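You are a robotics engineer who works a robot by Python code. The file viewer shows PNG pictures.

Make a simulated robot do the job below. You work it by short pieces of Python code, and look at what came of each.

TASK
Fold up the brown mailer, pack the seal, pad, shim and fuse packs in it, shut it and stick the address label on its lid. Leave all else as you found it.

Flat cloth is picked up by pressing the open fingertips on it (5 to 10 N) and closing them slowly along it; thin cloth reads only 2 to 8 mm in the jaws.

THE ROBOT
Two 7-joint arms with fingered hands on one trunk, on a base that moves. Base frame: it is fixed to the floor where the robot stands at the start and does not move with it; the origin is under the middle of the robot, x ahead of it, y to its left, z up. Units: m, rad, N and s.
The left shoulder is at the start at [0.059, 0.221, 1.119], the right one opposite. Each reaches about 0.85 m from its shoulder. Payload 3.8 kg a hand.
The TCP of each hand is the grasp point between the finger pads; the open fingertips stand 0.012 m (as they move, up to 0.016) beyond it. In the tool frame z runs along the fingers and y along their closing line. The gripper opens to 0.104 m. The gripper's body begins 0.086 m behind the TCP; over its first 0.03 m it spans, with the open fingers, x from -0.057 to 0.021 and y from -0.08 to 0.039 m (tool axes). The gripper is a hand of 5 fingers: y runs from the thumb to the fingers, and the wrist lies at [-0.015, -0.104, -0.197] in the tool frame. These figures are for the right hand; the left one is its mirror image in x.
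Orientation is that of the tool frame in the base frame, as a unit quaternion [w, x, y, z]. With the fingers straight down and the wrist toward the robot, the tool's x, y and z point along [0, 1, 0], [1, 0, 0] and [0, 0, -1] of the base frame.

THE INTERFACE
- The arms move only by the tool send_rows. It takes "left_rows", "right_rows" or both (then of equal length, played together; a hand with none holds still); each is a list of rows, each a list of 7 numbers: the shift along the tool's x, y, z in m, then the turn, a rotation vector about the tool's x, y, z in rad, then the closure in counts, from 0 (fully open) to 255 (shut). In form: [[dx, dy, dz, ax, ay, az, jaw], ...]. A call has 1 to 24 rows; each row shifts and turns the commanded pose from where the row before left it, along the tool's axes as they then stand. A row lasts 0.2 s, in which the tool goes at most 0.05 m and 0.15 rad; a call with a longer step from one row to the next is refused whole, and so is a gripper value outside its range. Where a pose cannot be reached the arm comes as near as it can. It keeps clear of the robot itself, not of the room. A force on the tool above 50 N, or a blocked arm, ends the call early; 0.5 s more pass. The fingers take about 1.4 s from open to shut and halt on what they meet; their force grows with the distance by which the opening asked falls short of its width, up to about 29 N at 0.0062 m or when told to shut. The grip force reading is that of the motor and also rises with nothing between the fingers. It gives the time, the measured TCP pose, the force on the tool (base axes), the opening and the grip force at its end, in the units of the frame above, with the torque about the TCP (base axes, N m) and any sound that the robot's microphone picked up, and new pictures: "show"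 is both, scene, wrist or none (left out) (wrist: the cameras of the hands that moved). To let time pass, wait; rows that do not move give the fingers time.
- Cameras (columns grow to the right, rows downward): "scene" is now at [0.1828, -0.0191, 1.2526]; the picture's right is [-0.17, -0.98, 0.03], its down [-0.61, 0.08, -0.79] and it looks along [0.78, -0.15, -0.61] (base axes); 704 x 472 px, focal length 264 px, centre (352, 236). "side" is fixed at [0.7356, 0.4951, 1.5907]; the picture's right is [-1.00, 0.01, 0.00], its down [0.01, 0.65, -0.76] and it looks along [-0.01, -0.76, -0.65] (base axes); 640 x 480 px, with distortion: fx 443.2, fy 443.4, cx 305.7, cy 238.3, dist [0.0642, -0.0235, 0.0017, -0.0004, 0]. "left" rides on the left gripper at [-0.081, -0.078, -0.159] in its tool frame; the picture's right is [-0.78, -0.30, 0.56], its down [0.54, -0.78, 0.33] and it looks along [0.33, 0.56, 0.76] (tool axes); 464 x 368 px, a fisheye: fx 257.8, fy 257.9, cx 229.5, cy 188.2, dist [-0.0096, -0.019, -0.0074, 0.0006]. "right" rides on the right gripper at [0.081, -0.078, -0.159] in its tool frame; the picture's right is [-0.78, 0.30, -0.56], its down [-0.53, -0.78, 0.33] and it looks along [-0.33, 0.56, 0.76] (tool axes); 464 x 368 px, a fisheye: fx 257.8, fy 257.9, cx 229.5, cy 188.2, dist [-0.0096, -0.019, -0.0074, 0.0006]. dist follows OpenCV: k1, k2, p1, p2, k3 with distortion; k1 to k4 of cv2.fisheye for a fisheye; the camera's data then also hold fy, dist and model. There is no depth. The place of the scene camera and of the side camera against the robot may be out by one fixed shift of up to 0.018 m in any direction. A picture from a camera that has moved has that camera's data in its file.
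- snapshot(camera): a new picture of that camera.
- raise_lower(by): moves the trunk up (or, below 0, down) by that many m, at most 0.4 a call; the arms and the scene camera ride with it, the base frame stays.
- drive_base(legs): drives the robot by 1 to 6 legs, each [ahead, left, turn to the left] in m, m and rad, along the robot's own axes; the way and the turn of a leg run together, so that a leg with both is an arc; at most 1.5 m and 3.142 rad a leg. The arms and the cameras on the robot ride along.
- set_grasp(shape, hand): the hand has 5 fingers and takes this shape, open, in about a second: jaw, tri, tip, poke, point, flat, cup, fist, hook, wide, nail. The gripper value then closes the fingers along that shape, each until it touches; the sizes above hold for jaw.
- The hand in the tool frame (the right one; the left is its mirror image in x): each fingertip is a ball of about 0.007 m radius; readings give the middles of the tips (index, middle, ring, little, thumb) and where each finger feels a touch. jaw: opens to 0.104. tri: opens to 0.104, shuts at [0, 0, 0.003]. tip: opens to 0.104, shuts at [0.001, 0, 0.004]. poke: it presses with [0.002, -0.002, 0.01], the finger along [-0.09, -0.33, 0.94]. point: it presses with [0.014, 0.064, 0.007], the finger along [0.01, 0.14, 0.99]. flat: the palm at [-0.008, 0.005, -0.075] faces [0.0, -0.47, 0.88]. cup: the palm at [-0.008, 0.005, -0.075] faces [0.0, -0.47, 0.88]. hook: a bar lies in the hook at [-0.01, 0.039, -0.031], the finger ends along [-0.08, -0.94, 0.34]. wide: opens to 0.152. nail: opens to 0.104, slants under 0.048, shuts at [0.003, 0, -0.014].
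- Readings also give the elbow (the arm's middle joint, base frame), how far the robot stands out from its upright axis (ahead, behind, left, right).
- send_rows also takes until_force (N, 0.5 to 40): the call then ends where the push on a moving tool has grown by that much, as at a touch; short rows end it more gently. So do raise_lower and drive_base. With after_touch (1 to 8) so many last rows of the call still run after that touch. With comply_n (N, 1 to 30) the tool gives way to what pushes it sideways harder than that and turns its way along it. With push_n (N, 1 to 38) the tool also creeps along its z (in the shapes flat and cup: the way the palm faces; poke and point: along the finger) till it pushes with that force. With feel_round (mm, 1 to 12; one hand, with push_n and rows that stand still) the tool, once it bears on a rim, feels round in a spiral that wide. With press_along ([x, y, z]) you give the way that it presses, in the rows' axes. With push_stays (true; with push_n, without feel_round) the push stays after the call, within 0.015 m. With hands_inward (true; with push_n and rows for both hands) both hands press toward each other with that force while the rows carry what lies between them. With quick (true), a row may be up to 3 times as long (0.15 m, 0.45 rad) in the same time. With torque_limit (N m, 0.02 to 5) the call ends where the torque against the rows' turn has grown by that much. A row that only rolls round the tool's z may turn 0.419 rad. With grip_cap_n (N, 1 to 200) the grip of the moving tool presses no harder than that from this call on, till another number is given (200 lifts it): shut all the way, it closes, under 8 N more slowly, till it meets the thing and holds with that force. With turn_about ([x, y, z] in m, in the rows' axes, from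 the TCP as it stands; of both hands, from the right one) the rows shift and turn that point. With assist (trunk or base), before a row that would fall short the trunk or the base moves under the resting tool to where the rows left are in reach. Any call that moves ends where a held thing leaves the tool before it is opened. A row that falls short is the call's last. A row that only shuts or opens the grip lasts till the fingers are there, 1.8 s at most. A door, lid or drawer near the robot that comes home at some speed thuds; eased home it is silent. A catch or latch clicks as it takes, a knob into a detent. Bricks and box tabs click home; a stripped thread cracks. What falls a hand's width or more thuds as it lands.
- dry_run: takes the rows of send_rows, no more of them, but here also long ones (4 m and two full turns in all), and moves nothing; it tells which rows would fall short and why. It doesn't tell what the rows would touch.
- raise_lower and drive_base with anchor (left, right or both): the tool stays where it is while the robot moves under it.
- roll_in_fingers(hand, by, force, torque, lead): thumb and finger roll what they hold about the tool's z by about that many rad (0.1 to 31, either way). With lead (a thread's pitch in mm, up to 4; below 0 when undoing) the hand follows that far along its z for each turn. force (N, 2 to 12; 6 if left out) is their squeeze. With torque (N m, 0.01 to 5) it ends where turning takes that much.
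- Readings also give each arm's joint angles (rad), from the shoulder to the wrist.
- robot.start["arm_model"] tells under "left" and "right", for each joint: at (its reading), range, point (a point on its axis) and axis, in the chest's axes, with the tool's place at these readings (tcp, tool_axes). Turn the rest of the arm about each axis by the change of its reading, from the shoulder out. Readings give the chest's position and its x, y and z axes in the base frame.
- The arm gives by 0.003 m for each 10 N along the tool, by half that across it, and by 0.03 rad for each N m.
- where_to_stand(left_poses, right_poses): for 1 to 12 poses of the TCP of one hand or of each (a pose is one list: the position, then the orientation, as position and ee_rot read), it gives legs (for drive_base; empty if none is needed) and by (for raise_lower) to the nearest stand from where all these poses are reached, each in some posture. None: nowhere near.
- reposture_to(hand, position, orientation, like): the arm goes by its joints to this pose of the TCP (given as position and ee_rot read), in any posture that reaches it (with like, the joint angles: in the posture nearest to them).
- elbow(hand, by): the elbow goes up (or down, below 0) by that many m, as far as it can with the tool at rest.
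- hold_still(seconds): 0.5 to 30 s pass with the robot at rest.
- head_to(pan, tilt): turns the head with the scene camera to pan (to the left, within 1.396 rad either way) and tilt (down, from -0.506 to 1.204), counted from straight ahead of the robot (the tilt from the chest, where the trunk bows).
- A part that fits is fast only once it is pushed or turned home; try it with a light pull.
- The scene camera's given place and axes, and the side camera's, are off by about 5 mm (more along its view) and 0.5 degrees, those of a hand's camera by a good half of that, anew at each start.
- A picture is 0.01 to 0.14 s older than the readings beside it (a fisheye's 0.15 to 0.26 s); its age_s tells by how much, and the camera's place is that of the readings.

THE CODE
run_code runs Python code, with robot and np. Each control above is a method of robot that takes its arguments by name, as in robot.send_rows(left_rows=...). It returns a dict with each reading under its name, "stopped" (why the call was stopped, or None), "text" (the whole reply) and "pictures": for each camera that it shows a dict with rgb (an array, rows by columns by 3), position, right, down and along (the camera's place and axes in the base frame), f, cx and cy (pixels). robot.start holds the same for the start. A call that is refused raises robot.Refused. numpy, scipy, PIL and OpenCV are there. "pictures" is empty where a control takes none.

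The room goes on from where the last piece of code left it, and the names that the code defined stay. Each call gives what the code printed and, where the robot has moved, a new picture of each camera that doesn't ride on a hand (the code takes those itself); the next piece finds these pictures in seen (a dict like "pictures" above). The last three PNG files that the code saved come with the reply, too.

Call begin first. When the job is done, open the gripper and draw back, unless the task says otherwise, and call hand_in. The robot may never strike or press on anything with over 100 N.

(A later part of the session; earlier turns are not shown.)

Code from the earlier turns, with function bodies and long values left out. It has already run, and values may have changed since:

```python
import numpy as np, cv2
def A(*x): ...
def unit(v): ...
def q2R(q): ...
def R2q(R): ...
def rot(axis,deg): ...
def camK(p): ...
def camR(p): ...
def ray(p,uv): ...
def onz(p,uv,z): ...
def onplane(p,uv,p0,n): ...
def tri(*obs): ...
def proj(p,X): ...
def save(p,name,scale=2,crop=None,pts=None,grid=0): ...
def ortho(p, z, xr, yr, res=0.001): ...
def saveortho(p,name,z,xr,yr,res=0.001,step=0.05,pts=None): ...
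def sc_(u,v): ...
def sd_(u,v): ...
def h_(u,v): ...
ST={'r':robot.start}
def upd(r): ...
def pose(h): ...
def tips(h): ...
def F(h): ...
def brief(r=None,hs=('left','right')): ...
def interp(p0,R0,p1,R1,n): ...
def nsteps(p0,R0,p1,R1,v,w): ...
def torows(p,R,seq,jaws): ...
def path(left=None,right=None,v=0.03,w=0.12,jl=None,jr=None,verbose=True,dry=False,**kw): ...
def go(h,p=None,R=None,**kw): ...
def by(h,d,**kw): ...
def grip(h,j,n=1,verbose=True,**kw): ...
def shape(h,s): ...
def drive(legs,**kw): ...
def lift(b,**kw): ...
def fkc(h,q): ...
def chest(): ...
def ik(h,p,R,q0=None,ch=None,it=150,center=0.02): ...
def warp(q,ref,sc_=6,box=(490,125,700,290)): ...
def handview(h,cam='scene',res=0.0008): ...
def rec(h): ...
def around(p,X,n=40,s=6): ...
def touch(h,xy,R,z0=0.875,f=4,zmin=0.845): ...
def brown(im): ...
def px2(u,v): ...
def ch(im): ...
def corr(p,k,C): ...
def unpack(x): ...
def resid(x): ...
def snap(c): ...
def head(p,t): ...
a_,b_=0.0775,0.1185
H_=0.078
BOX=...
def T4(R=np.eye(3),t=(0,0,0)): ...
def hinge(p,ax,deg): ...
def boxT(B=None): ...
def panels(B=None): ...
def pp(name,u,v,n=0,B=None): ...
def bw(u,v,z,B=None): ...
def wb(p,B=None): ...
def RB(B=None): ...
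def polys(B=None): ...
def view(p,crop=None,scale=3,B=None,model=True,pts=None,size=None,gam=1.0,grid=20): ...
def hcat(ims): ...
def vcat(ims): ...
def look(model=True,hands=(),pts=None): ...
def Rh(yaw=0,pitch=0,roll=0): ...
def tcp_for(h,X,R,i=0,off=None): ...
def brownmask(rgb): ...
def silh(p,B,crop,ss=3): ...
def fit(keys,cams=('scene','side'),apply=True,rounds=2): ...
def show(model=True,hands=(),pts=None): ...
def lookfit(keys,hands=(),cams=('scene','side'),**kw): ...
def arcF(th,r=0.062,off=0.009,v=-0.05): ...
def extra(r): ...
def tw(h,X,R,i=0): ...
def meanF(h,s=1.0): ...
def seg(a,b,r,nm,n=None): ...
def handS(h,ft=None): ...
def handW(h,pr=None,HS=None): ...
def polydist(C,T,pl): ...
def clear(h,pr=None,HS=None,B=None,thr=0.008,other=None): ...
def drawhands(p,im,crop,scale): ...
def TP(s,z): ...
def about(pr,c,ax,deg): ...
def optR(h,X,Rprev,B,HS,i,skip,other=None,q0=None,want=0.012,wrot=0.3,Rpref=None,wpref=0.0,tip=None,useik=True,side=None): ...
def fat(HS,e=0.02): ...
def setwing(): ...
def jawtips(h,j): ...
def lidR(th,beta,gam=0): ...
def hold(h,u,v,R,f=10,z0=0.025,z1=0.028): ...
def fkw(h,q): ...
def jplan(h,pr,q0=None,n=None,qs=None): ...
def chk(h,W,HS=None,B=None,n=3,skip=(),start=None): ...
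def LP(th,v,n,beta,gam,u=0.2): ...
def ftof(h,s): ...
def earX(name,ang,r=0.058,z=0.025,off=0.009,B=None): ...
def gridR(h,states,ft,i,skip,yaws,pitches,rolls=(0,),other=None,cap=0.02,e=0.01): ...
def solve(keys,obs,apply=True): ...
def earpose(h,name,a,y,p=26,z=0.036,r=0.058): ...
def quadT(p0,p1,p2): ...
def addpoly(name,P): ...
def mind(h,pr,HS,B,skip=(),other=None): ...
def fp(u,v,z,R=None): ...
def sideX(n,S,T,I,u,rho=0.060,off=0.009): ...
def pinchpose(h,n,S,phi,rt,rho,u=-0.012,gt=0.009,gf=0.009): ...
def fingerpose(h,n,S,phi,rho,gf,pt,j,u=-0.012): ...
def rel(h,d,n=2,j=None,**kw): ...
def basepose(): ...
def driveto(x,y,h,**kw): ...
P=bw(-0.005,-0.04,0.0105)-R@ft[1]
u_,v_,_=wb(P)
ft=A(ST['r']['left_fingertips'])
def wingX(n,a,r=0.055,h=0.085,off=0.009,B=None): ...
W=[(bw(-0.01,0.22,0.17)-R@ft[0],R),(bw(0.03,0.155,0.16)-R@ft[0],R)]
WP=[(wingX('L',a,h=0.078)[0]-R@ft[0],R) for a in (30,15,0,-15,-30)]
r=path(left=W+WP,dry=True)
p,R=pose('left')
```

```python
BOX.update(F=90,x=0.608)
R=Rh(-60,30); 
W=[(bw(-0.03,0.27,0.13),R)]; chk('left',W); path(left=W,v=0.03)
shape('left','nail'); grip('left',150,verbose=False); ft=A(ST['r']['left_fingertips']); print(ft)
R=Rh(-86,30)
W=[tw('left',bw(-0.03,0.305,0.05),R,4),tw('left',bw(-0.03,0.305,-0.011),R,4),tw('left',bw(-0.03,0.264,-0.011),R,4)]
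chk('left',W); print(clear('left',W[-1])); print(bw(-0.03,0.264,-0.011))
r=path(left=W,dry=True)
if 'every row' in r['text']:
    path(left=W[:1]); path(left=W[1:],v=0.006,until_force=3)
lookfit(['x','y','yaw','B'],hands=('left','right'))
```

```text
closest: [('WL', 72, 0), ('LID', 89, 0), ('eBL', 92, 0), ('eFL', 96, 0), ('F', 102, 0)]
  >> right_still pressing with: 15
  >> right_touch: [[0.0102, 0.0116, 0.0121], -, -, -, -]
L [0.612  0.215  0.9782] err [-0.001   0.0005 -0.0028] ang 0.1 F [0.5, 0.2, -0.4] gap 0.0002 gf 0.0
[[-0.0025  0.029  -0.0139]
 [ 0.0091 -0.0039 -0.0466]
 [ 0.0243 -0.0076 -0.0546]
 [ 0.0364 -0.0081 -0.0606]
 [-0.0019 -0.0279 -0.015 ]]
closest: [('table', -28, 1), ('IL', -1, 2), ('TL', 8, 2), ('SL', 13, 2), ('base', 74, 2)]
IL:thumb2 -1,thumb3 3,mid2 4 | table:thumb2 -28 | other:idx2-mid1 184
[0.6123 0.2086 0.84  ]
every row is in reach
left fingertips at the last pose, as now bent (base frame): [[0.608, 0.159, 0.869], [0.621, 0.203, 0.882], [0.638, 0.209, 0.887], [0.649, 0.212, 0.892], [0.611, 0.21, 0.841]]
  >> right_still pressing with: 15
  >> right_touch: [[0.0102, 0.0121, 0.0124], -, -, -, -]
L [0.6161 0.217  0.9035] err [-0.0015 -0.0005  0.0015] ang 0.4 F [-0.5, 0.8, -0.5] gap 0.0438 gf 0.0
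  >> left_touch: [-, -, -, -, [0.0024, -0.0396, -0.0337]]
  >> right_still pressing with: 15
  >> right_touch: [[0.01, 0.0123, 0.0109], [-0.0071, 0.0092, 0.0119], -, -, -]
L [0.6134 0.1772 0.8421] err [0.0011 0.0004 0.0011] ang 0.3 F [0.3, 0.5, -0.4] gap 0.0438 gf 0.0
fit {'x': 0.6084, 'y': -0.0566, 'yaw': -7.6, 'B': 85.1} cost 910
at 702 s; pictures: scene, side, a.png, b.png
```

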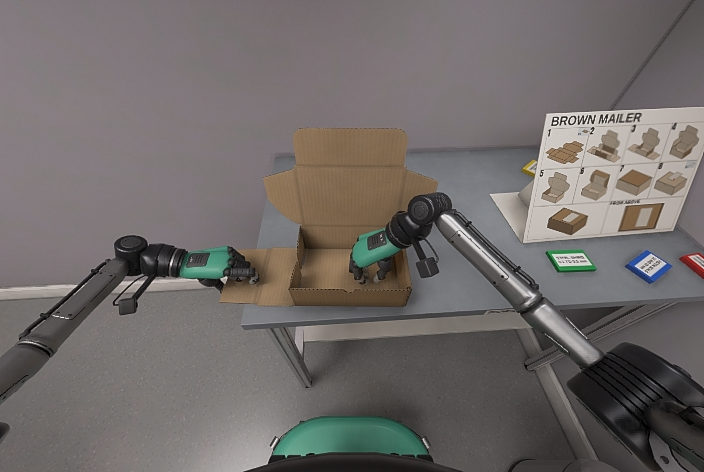

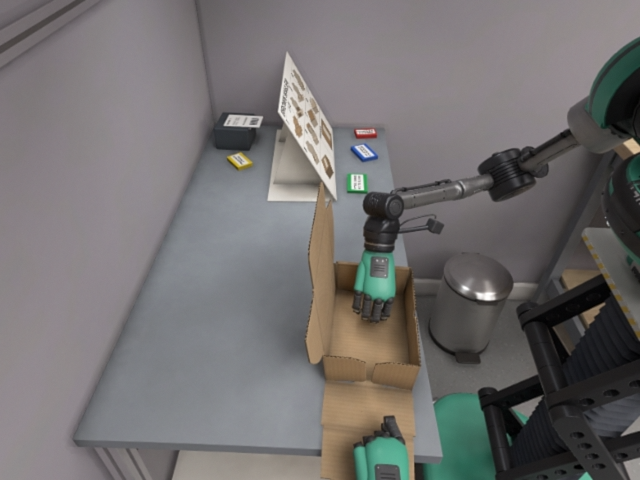

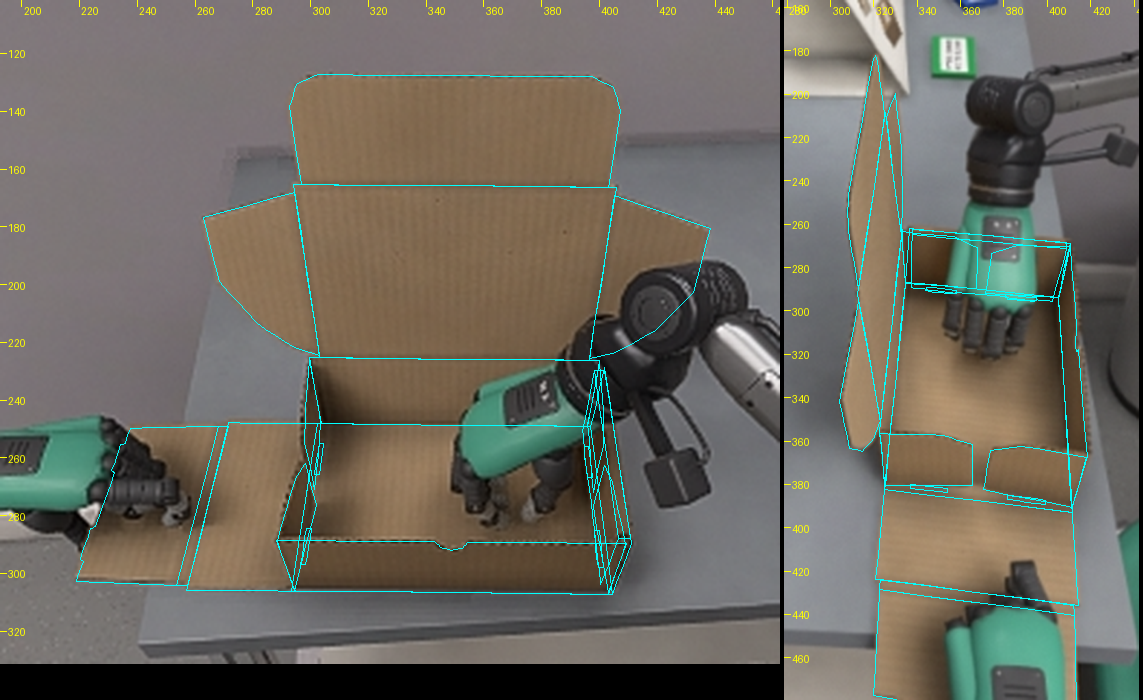

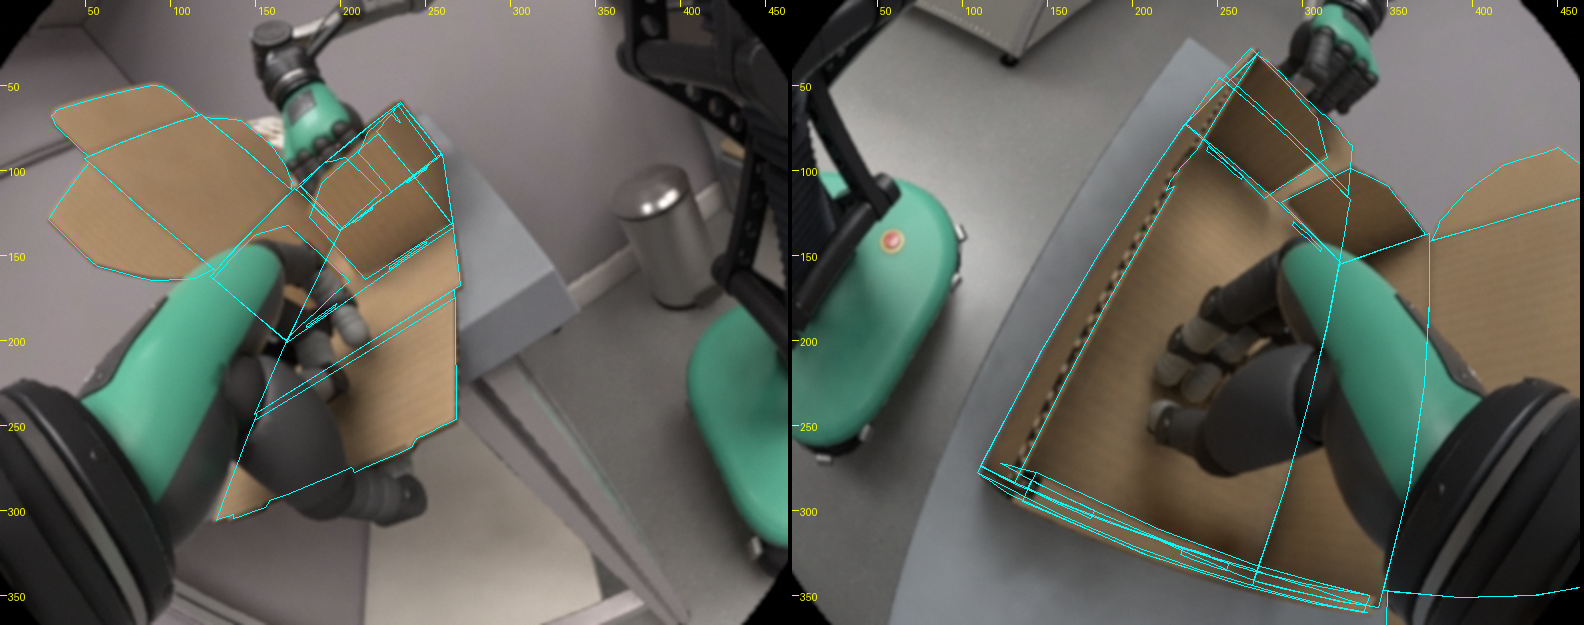

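```python
ok=True
SEQ=((5,2,-0.03,28),(12,4,-0.028,26),(22,5,-0.025,24),(35,5,-0.022,20),(50,5,-0.02,16),(60,5,-0.018,13),(70,5,-0.015,11),(78,5,-0.015,10),(85,6,-0.015,8),(89,8,-0.015,6))
PL=[]
for S,T,u,pt in SEQ:
    X,B=sideX('L',S,T,T,u); pr=tw('left',X,Rh(-88,pt),4); PL.append(pr); print(S,clear('left',pr,B=B))
r=path(left=PL,dry=True)
if 'every row' in r['text']:
    for pr,s in zip(PL,SEQ):
        r=path(left=[pr],v=0.006,verbose=False,**({'until_force':4} if s[0]>50 else {})); f,t=meanF('left',0.5); print(s[0],(f@RB()).round(1),t and t[4],r['stopped'])
        if np.linalg.norm(f)>4 or r['stopped']: break
    BOX.update(SL=s[0],TL=s[1],IL=s[1])
    lookfit(['x','y','yaw','B','LID'],hands=('left','right'))
```

```text
5 IL:thumb2 -1,thumb3 -1,thumb1 6 | table:thumb2 -6 | other:idx2-mid1 181
12 IL:thumb3 -1,thumb2 2,thumb1 6 | other:idx1-palm 176
22 IL:thumb3 -1,thumb2 5,thumb1 7 | other:idx1-palm 167
35 IL:thumb3 0 | other:idx2-palm 151
50 IL:thumb3 -1,ring2 8 | other:idx2-palm 129
60 IL:thumb3 -1,ring2 6,ring3 7 | other:idx2-palm 111
70 IL:thumb3 -1,ring2 4,ring3 5 | other:idx2-palm 94
78 IL:thumb3 0,ring2 3,ring3 4 | other:idx2-palm 80
85 IL:thumb3 0,ring2 3,ring3 4 | other:idx2-palm 65
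89 IL:thumb3 -1,ring2 3,ring3 4 | other:idx2-palm 54
every row is in reach
left fingertips at the last pose, as now bent (base frame): [[0.6, -0.001, 1.001], [0.615, 0.034, 1.03], [0.631, 0.036, 1.038], [0.642, 0.037, 1.044], [0.607, 0.057, 0.996]]
5 [ 0.6 -0.  -0.2] None None
12 [-0.2 -0.1 -0.8] [-0.0006, -0.0232, -0.02] None
22 [-0.4  0.5 -0.8] [-0.0002, -0.0231, -0.0195] None
35 [ 0.5  0.2 -0.7] [-0.0026, -0.0229, -0.0181] None
50 [-0.2  0.4 -0.5] [-0.0017, -0.0223, -0.0171] None
60 [0.1 0.7 0.1] [-0.0033, -0.0219, -0.0161] None
70 [-0.2  0.7 -0.2] [-0.0021, -0.0218, -0.0151] None
78 [ 0.1  0.4 -0.2] [-0.0016, -0.0211, -0.0136] None
85 [-0.4  0.5  0.3] [0.0002, -0.0232, -0.0085] None
89 [ 0.2  1.5 -0.2] [0.0026, -0.0231, -0.0076] None
fit {'x': 0.6097, 'y': -0.0575, 'yaw': -7.5, 'B': 85.0, 'LID': -2.2} cost 931
at 721 s; pictures: scene, side, a.png, b.png
```

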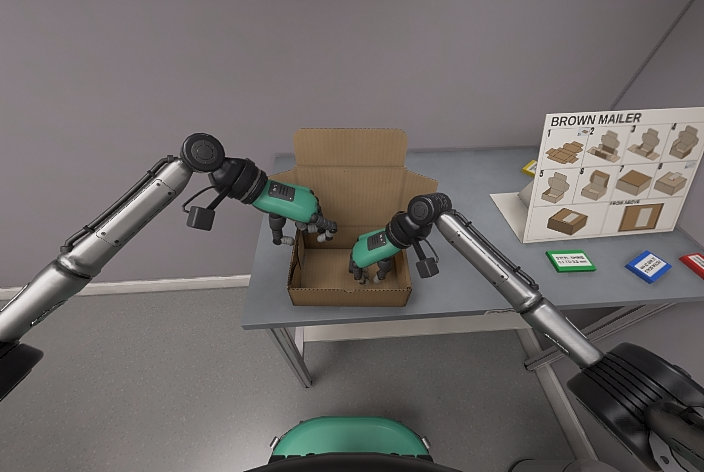

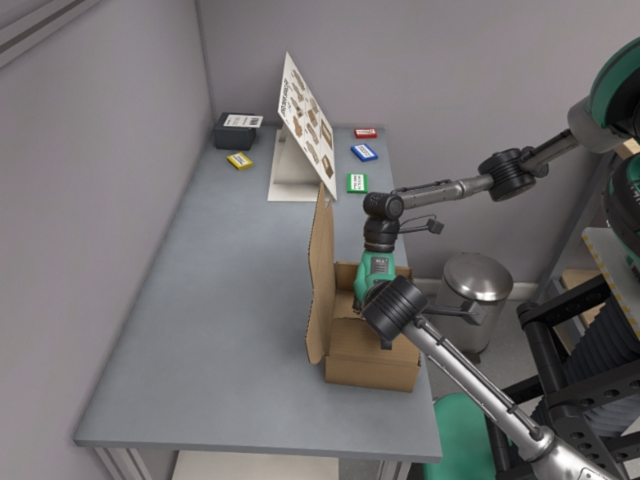

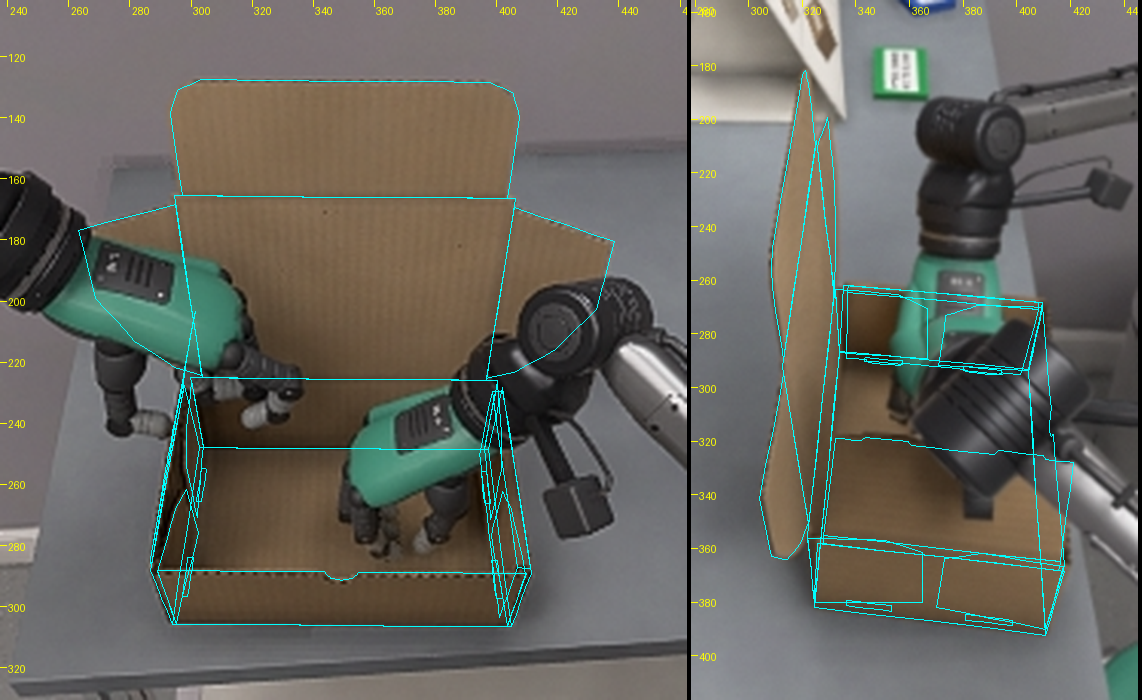

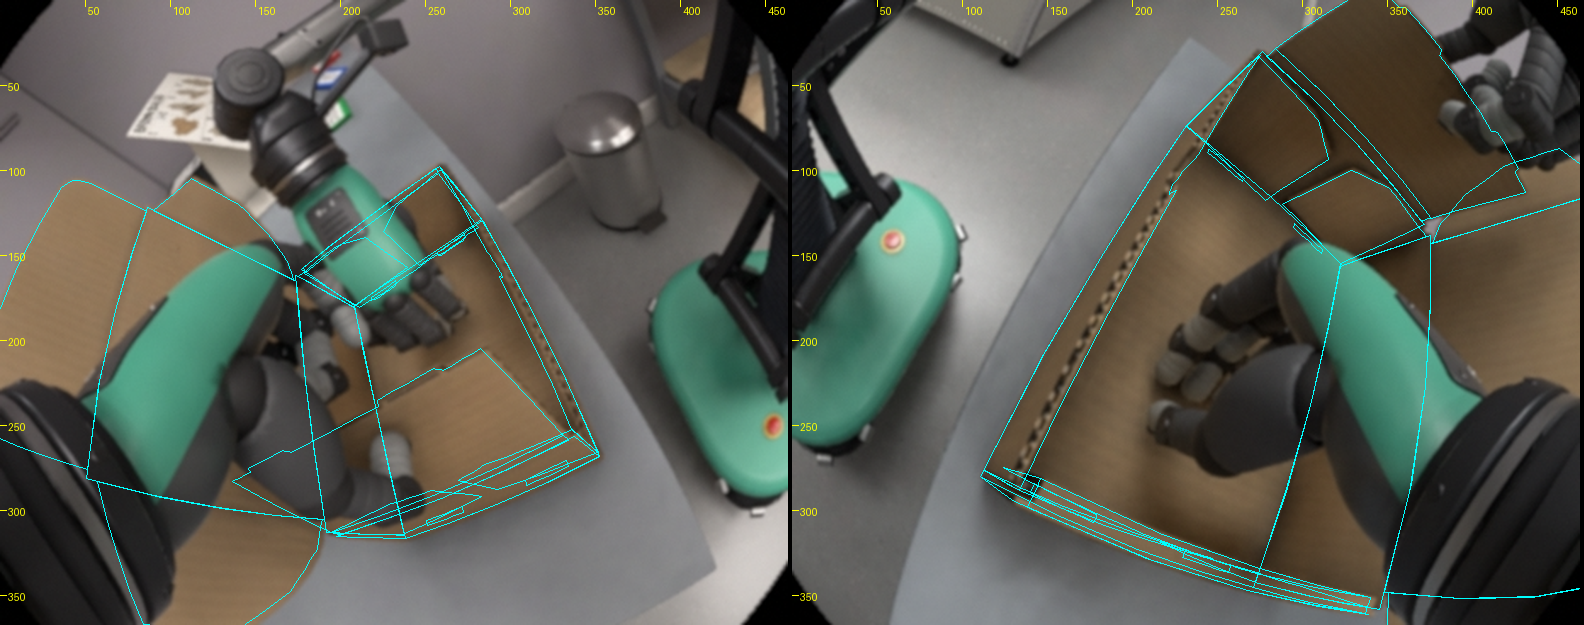

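```python
PL=[]; TS=((16,0.06,4),(24,0.058,2),(32,0.055,0),(40,0.052,-2),(47,0.05,-4),(53,0.05,-6))
for T,rho,pt in TS:
    X,B=sideX('L',89.5,T,T,-0.012,rho); pr=tw('left',X,Rh(-88,pt),4); PL.append(pr); print(T,clear('left',pr,B=B))
r=path(left=PL,dry=True)
for a in ((69,61,0.056,0.03,40,0),(69,61,0.056,0.011,40,0),(78,63,0.057,0.010,40,10),(86,67,0.058,0.010,40,50)):
    w,B,HS=fingerpose('left','L',*a); print(a,clear('left',w[:2],HS,B))
SEQ=[(89,75,0.052,0.058,0.009,0.009),(89,90,0.054,0.055,0.009,0.009),(89,105,0.054,0.052,0.009,0.009),(89,120,0.052,0.05,0.009,0.009),(89,135,0.048,0.048,0.009,0.009),(89,150,0.043,0.047,0.009,0.009),(89,165,0.038,0.046,0.009,0.009),(89,178,0.035,0.045,0.008,0.008)]
for S,phi,rt,rho,gt,gf in SEQ:
    w,B,pt,HS=pinchpose('left','L',S,phi,rt,rho,gt=gt,gf=gf); print(S,phi,'pitch %.0f j %.0f'%(pt,w[2]),clear('left',w[:2],HS,B))
```

```text
16 IL:thumb3 0,ring2 5,mid2 6 | other:idx2-palm 36
24 IL:thumb3 -1,mid2 5,mid3 6 | other:idx2-palm 17
32 IL:thumb3 0,mid2 5,mid3 6 | other:idx2-palm -1
40 IL:thumb3 -1,thumb2 7 | other:idx2-palm -17
47 IL:thumb3 -1,thumb2 2 | other:idx2-palm -20
53 IL:thumb2 -1,thumb3 -1 | other:idx1-palm -18
every row is in reach
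left fingertips at the last pose, as now bent (base frame): [[0.597, -0.051, 0.924], [0.611, -0.023, 0.96], [0.627, -0.023, 0.968], [0.638, -0.023, 0.974], [0.604, 0.006, 0.931]]
(69, 61, 0.056, 0.03, 40, 0) other:mid3-palm 125
(69, 61, 0.056, 0.011, 40, 0) IL:idx3 1,mid3 1,ring3 4 | other:mid3-palm 108
(78, 63, 0.057, 0.01, 40, 10) IL:idx3 0,mid3 0,ring3 4 | other:mid3-palm 85
(86, 67, 0.058, 0.01, 40, 50) IL:idx3 0,mid3 0,ring3 4 | other:mid3-palm 62
89 75 pitch 40 j 79 SL:thumb3 0 | IL:idx3 -3,mid3 -2,ring3 1 | other:mid3-palm 48
89 90 pitch 29 j 98 SL:thumb3 0 | IL:idx3 -2,mid3 -2,ring3 1 | other:mid2-palm 39
89 105 pitch 20 j 117 SL:thumb3 0 | IL:idx3 -2,mid3 -2,ring3 1 | other:mid2-palm 35
89 120 pitch 11 j 134 SL:thumb3 -1 | IL:idx3 -2,mid3 -2,ring3 1 | other:mid1-palm 34
89 135 pitch 6 j 153 SL:thumb3 0 | IL:idx3 -2,mid3 -2,ring3 1 | other:mid1-palm 33
89 150 pitch 1 j 175 SL:thumb3 0 | IL:idx3 -2,mid3 -2,ring3 1 | other:mid1-palm 36
89 165 pitch -2 j 201 SL:thumb3 -1 | IL:idx3 -2,mid3 -1,ring3 1 | other:mid1-mid1 45
89 178 pitch -5 j 230 eFL:mid3 -2,idx3 -2,thumb3 8 | eBL:ring3 0,mid3 2,lit3 4 | SL:thumb3 -2,thumb1 6,idx3 7 | TL:thumb1 6,thumb2 8 | IL:idx3 -2,mid3 -2,ring3 -1 | other:ring1-ring1 51
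at 721 s; pictures: scene, side
```

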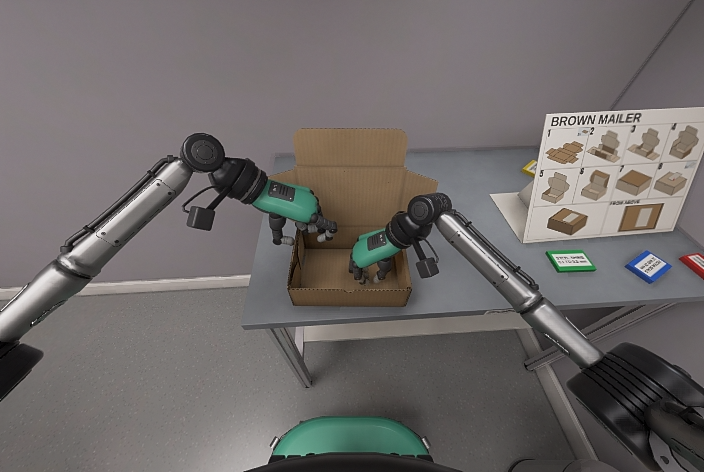

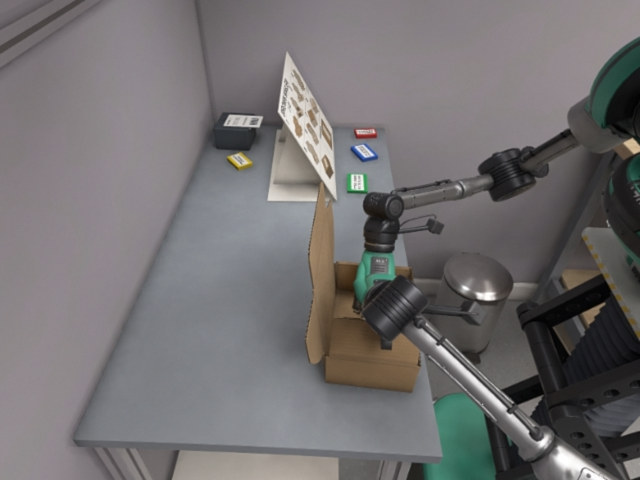

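```python
for pr,T in zip(PL[:2],(16,24)):
    r=path(left=[pr],v=0.005,verbose=False,until_force=6); f,t=meanF('left',0.5); print(T,(f@RB()).round(1),t,r['stopped'])
W=[tw('left',sideX('L',S,T,T,-0.012)[0],Rh(-88,pt),4) for S,T,pt in ((85,12,6),(72,8,10),(58,5,14))]
path(left=W,v=0.006); print(meanF('left',0.5))
p,R=pose('right')
R2=Rh(90,-4); ft2=jawtips('right',90); P=bw(-0.005,-0.069,0.0105)-R2@ft2[1]; u_,v_,_=wb(P)
W=[(p+A(0,0,0.105),R),(bw(u_,v_,0.12),R2)]
r=path(right=W,dry=True)
if 'every row' in r['text']:
    path(right=W,v=0.02,verbose=False); grip('right',90,verbose=False)
    print(clear('right',(P,R2)))
    hold('right',u_,v_,R2,f=18,z0=0.12); print(ST['r'].get('right_touch'))
BOX.update(SL=62,TL=8,IL=8)
lookfit(['x','y','yaw','SL','IL'],hands=('left','right'))
```

```text
16 [-0.1  1.4  0.2] [None, None, None, None, [0.0015, -0.024, -0.007]] None
24 [-0.9  1.7  1. ] [None, None, None, None, [0.0031, -0.0242, -0.007]] None
  >> right_still pressing with: 15
  >> right_touch: [[0.0097, 0.012, 0.0123], -, -, -, -]
L [0.6198 0.1059 0.9679] err [-0.0016  0.0012 -0.0019] ang 0.2 F [0.7, 0.0, -1.0] gap 0.0441 gf 0.1
(array([ 0.12, -0.18,  0.05]), None)
every row is in reach
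right fingertips at the last pose, as now bent (base frame): [[0.574, -0.153, 0.96], [0.591, -0.156, 0.96], [0.607, -0.156, 0.963], [0.623, -0.156, 0.976], [0.577, -0.177, 0.963]]
base:mid3 -1,idx3 -1,ring3 3 | SR:thumb1 6 | TR:thumb1 6 | table:mid3 2 | other:ring1-idx2 171
hold [-0.0153 -0.1103  0.0151] [ 0.2 -3.6 19. ]
[[0.0096, 0.0432, 0.0119], [-0.0084, 0.0388, 0.0112], None, None, None]
fit {'x': 0.6091, 'y': -0.0565, 'yaw': -7.7, 'SL': 61.2, 'IL': 4.0} cost 674
at 739 s; pictures: scene, side, a.png, b.png
```

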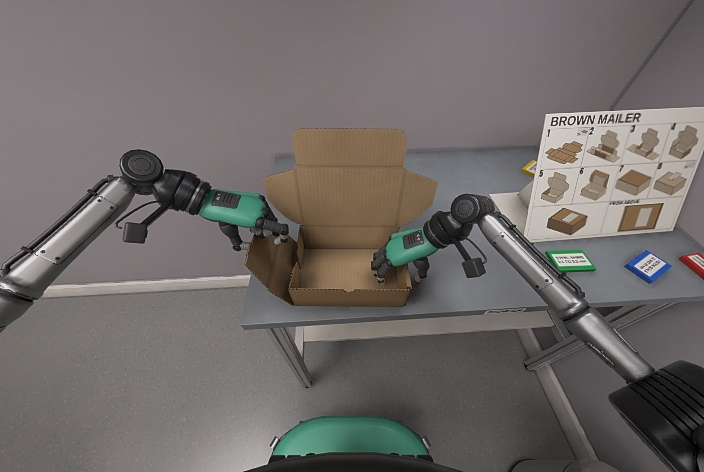

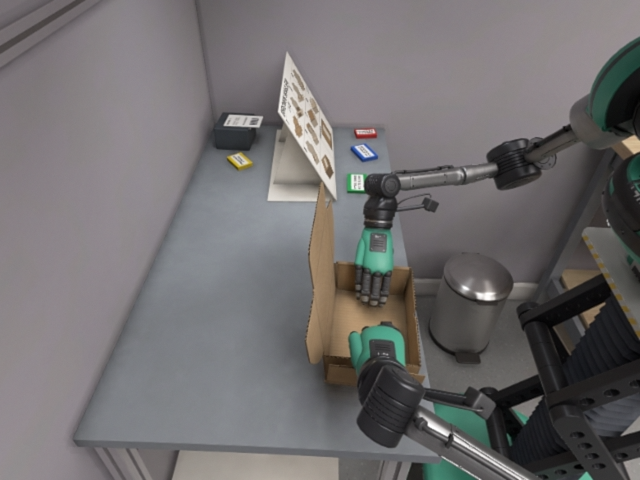

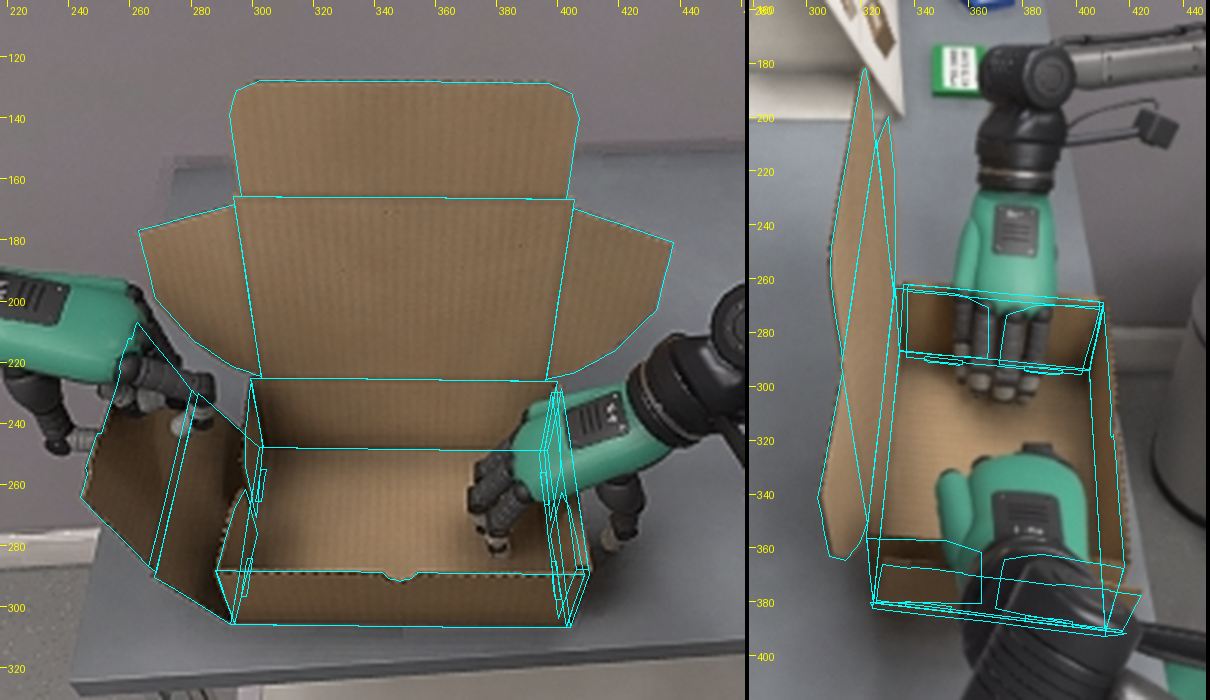

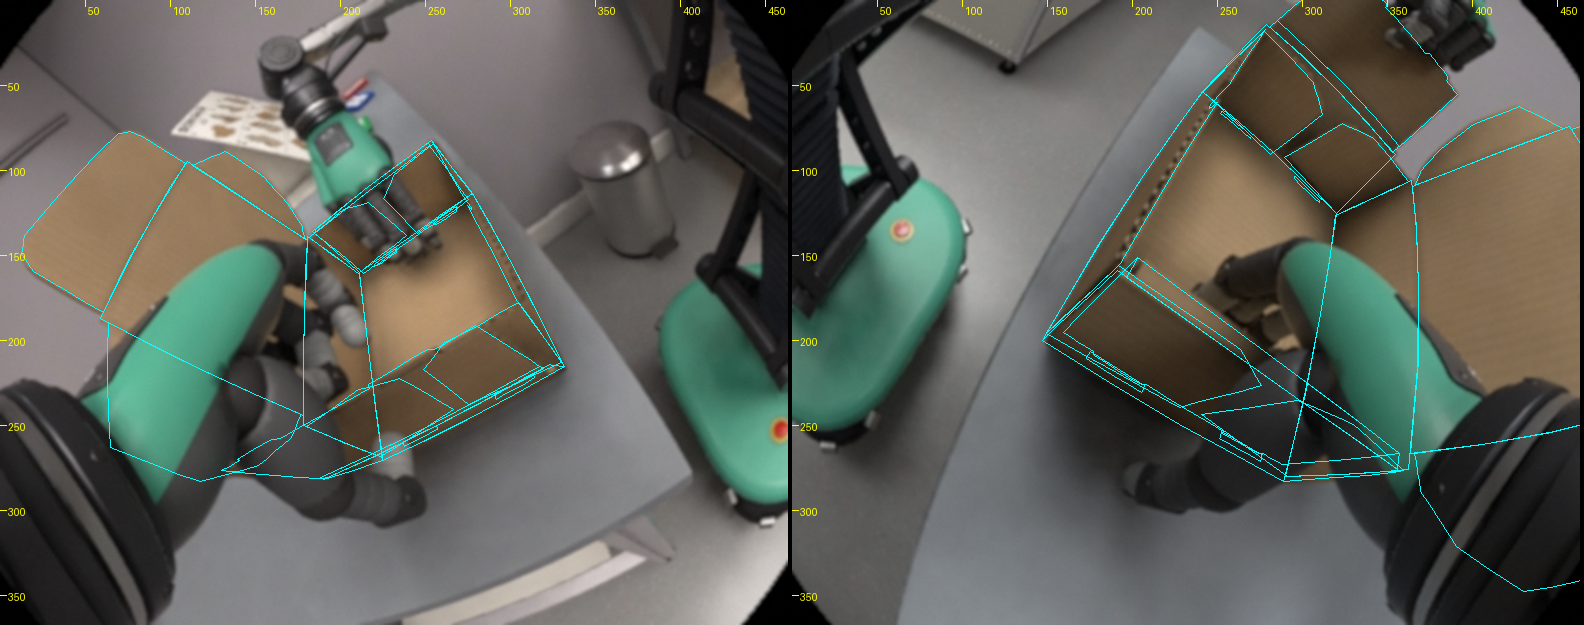

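```python
W=[tw('left',sideX('L',S,T,T,-0.012)[0],Rh(-88,pt),4) for S,T,pt in ((68,7,11),(78,8,9),(86,11,6))]
PL=[]; TS=((16,0.06,4),(24,0.058,3),(32,0.055,2),(40,0.052,0),(47,0.05,-2),(53,0.05,-4))
for T,rho,pt in TS:
    X,B=sideX('L',89.5,T,T,-0.012,rho); pr=tw('left',X,Rh(-88,pt),4); PL.append(pr); print(T,clear('left',pr,B=B))
r=path(left=W+PL,dry=True)
if 'every row' in r['text']:
    path(left=W,v=0.006,until_force=4)
    for pr,T in zip(PL,TS):
        r=path(left=[pr],v=0.005,verbose=False,until_force=6); f,t=meanF('left',0.5); print(T[0],(f@RB()).round(1),t,r['stopped'])
        if np.linalg.norm(f)>7 or r['stopped']: break
    BOX.update(SL=89.5,TL=T[0],IL=T[0])
    lookfit(['x','y','yaw'],hands=('left','right'))
```

```text
16 IL:thumb3 0,ring2 6,mid2 7 | other:idx2-palm 82
24 IL:thumb3 -1,mid2 6,mid3 7 | other:idx2-palm 64
32 IL:thumb3 0,mid2 7,mid3 8 | other:idx2-palm 49
40 IL:thumb3 -1,thumb2 6 | other:idx1-palm 35
47 IL:thumb3 -1,thumb2 2 | other:idx1-palm 25
53 IL:thumb2 -2,thumb3 -1 | other:idx1-palm 20
every row is in reach
left fingertips at the last pose, as now bent (base frame): [[0.599, -0.051, 0.925], [0.613, -0.022, 0.96], [0.63, -0.021, 0.968], [0.641, -0.021, 0.974], [0.606, 0.007, 0.93]]
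  >> left_touch: [-, -, -, -, [0.002, -0.0245, -0.0064]]
  >> right_still pressing with: 18
  >> right_touch: [[0.0096, 0.0438, 0.0105], [-0.008, 0.0403, 0.012], -, -, -]
L [0.6109 0.0282 0.9867] err [0.0003 0.0034 0.001 ] ang 0.5 F [-0.7, 0.9, 0.5] gap 0.0442 gf 0.1
16 [0.1 1.  0.4] [None, None, None, None, [0.0029, -0.0246, -0.0075]] None
24 [-0.4  1.3  1.6] [None, None, None, None, [0.0022, -0.0239, -0.0054]] None
32 [-0.2  1.   1.7] [None, None, None, None, [0.0029, -0.0238, -0.0068]] None
40 [-0.4  0.3  1.9] [None, None, None, None, [0.0022, -0.0239, -0.0071]] None
47 [-0.5  0.2  1.4] [None, None, None, None, [0.0022, -0.0242, -0.0071]] None
53 [ 0.8 -0.1  1.7] [None, None, None, None, [0.0031, -0.0317, -0.0068]] None
fit {'x': 0.6094, 'y': -0.0572, 'yaw': -7.4} cost 990
at 754 s; pictures: scene, side, a.png, b.png
```

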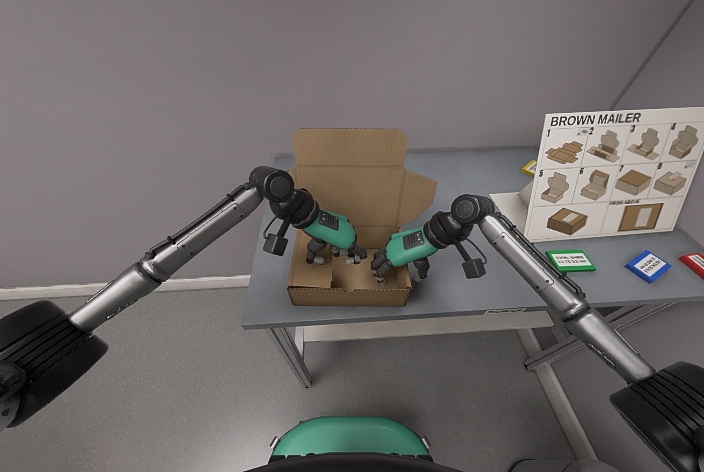

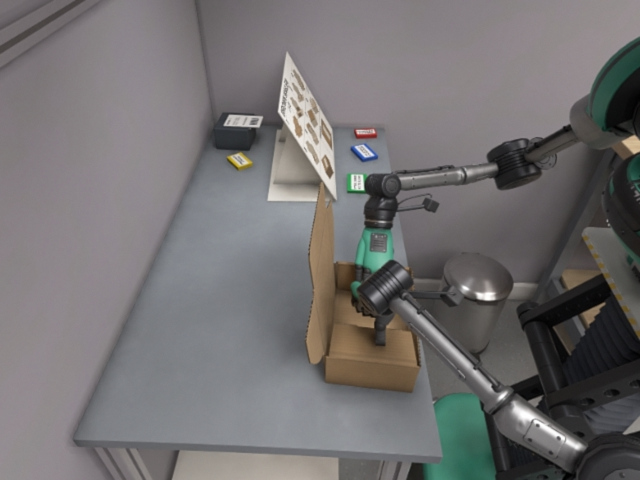

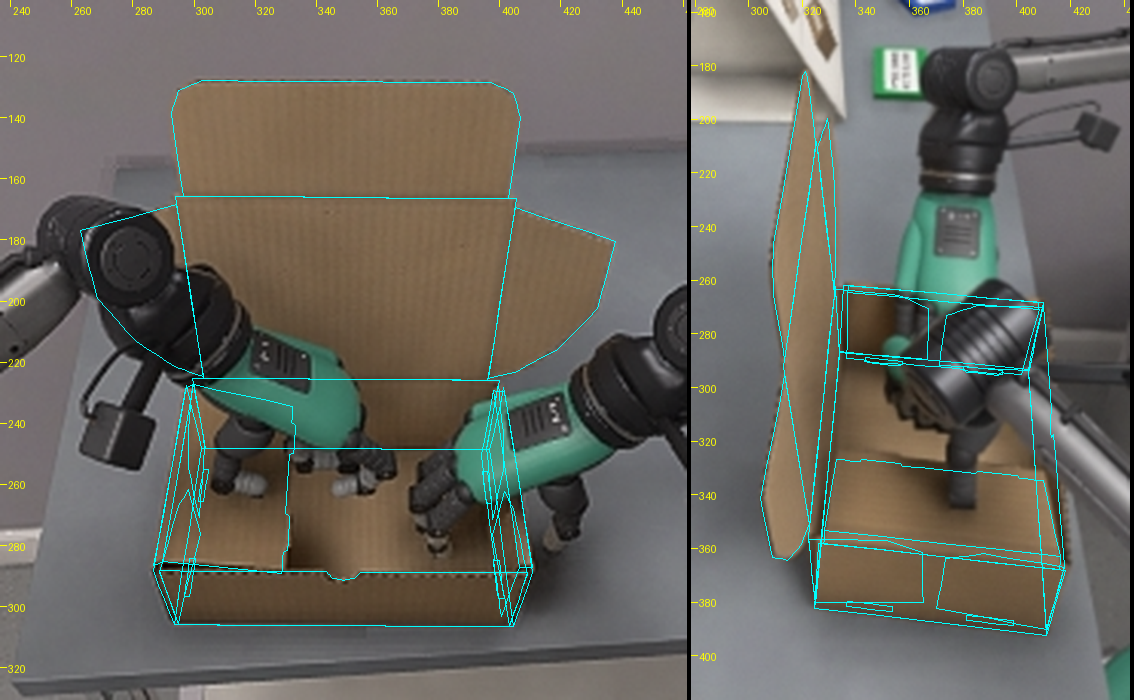

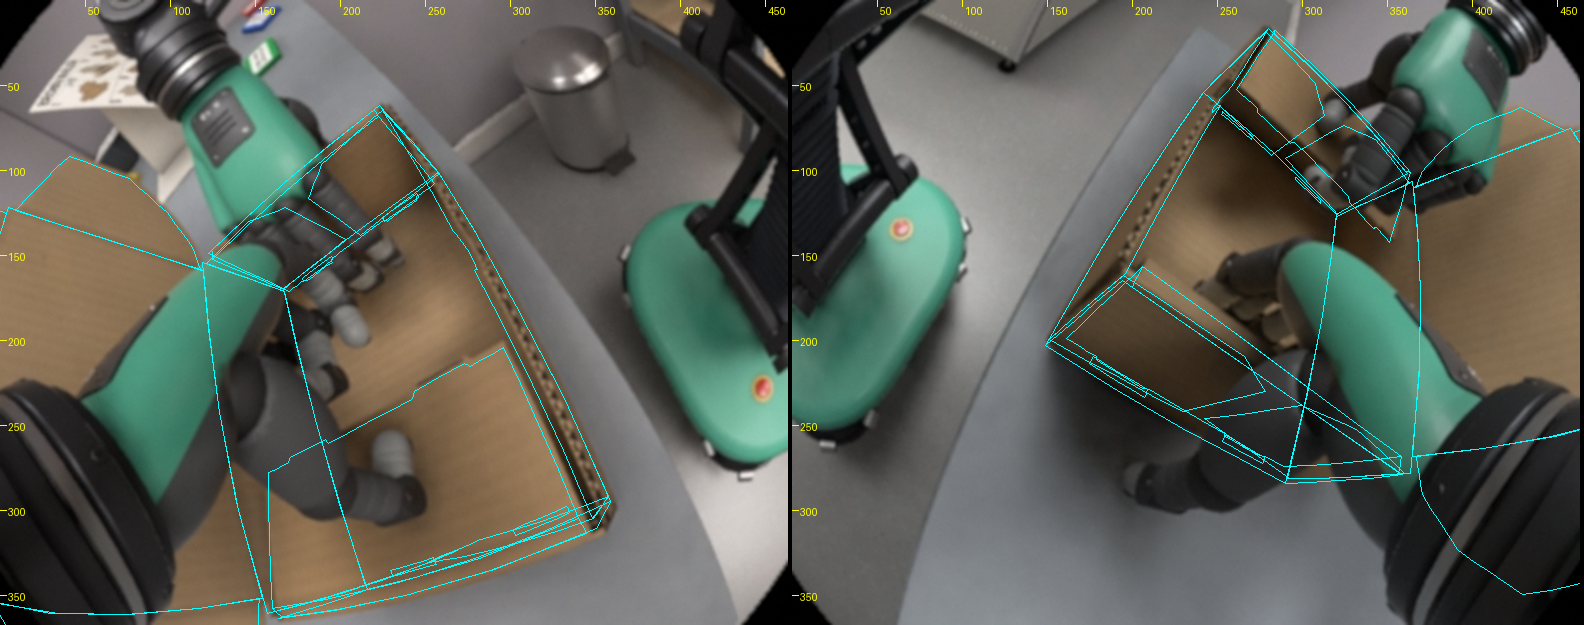

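```python
path(left=[PL[4],PL[3],PL[2]],v=0.006,verbose=False); print(meanF('left',0.5))
X=bw(-0.012,0.10,0.165); path(left=[tw('left',X,Rh(-88,2),4)],v=0.006,verbose=False); print(meanF('left',0.5))
W=[tw('left',bw(-0.02,0.22,0.18),Rh(-88,25),4)]; r=path(left=W,dry=True); path(left=W,v=0.02)
shape('left','jaw')
BOX.update(SL=69,TL=30.5,IL=30.5)
lookfit(['SL','IL','B'],hands=('left','right'))
```

```text
(array([-0.16,  0.26,  0.56]), [None, None, None, None, [0.0022, -0.0241, -0.0069]])
(array([ 0.01, -0.03,  0.57]), None)
every row is in reach
left fingertips at the last pose, as now bent (base frame): [[0.611, 0.112, 1.055], [0.626, 0.155, 1.071], [0.643, 0.159, 1.077], [0.654, 0.162, 1.082], [0.617, 0.165, 1.031]]
  >> right_still pressing with: 18
  >> right_touch: [[0.0105, 0.0434, 0.0118], [-0.0081, 0.0403, 0.0112], -, -, -]
L [0.6141 0.1322 1.0296] err [-0.0018  0.0008 -0.0005] ang 0.4 F [-0.6, -0.8, -0.2] gap 0.0435 gf 0.1
fit {'SL': 68.0, 'IL': 31.6, 'B': 85.0} cost 703
at 762 s; pictures: scene, side, a.png, b.png
```

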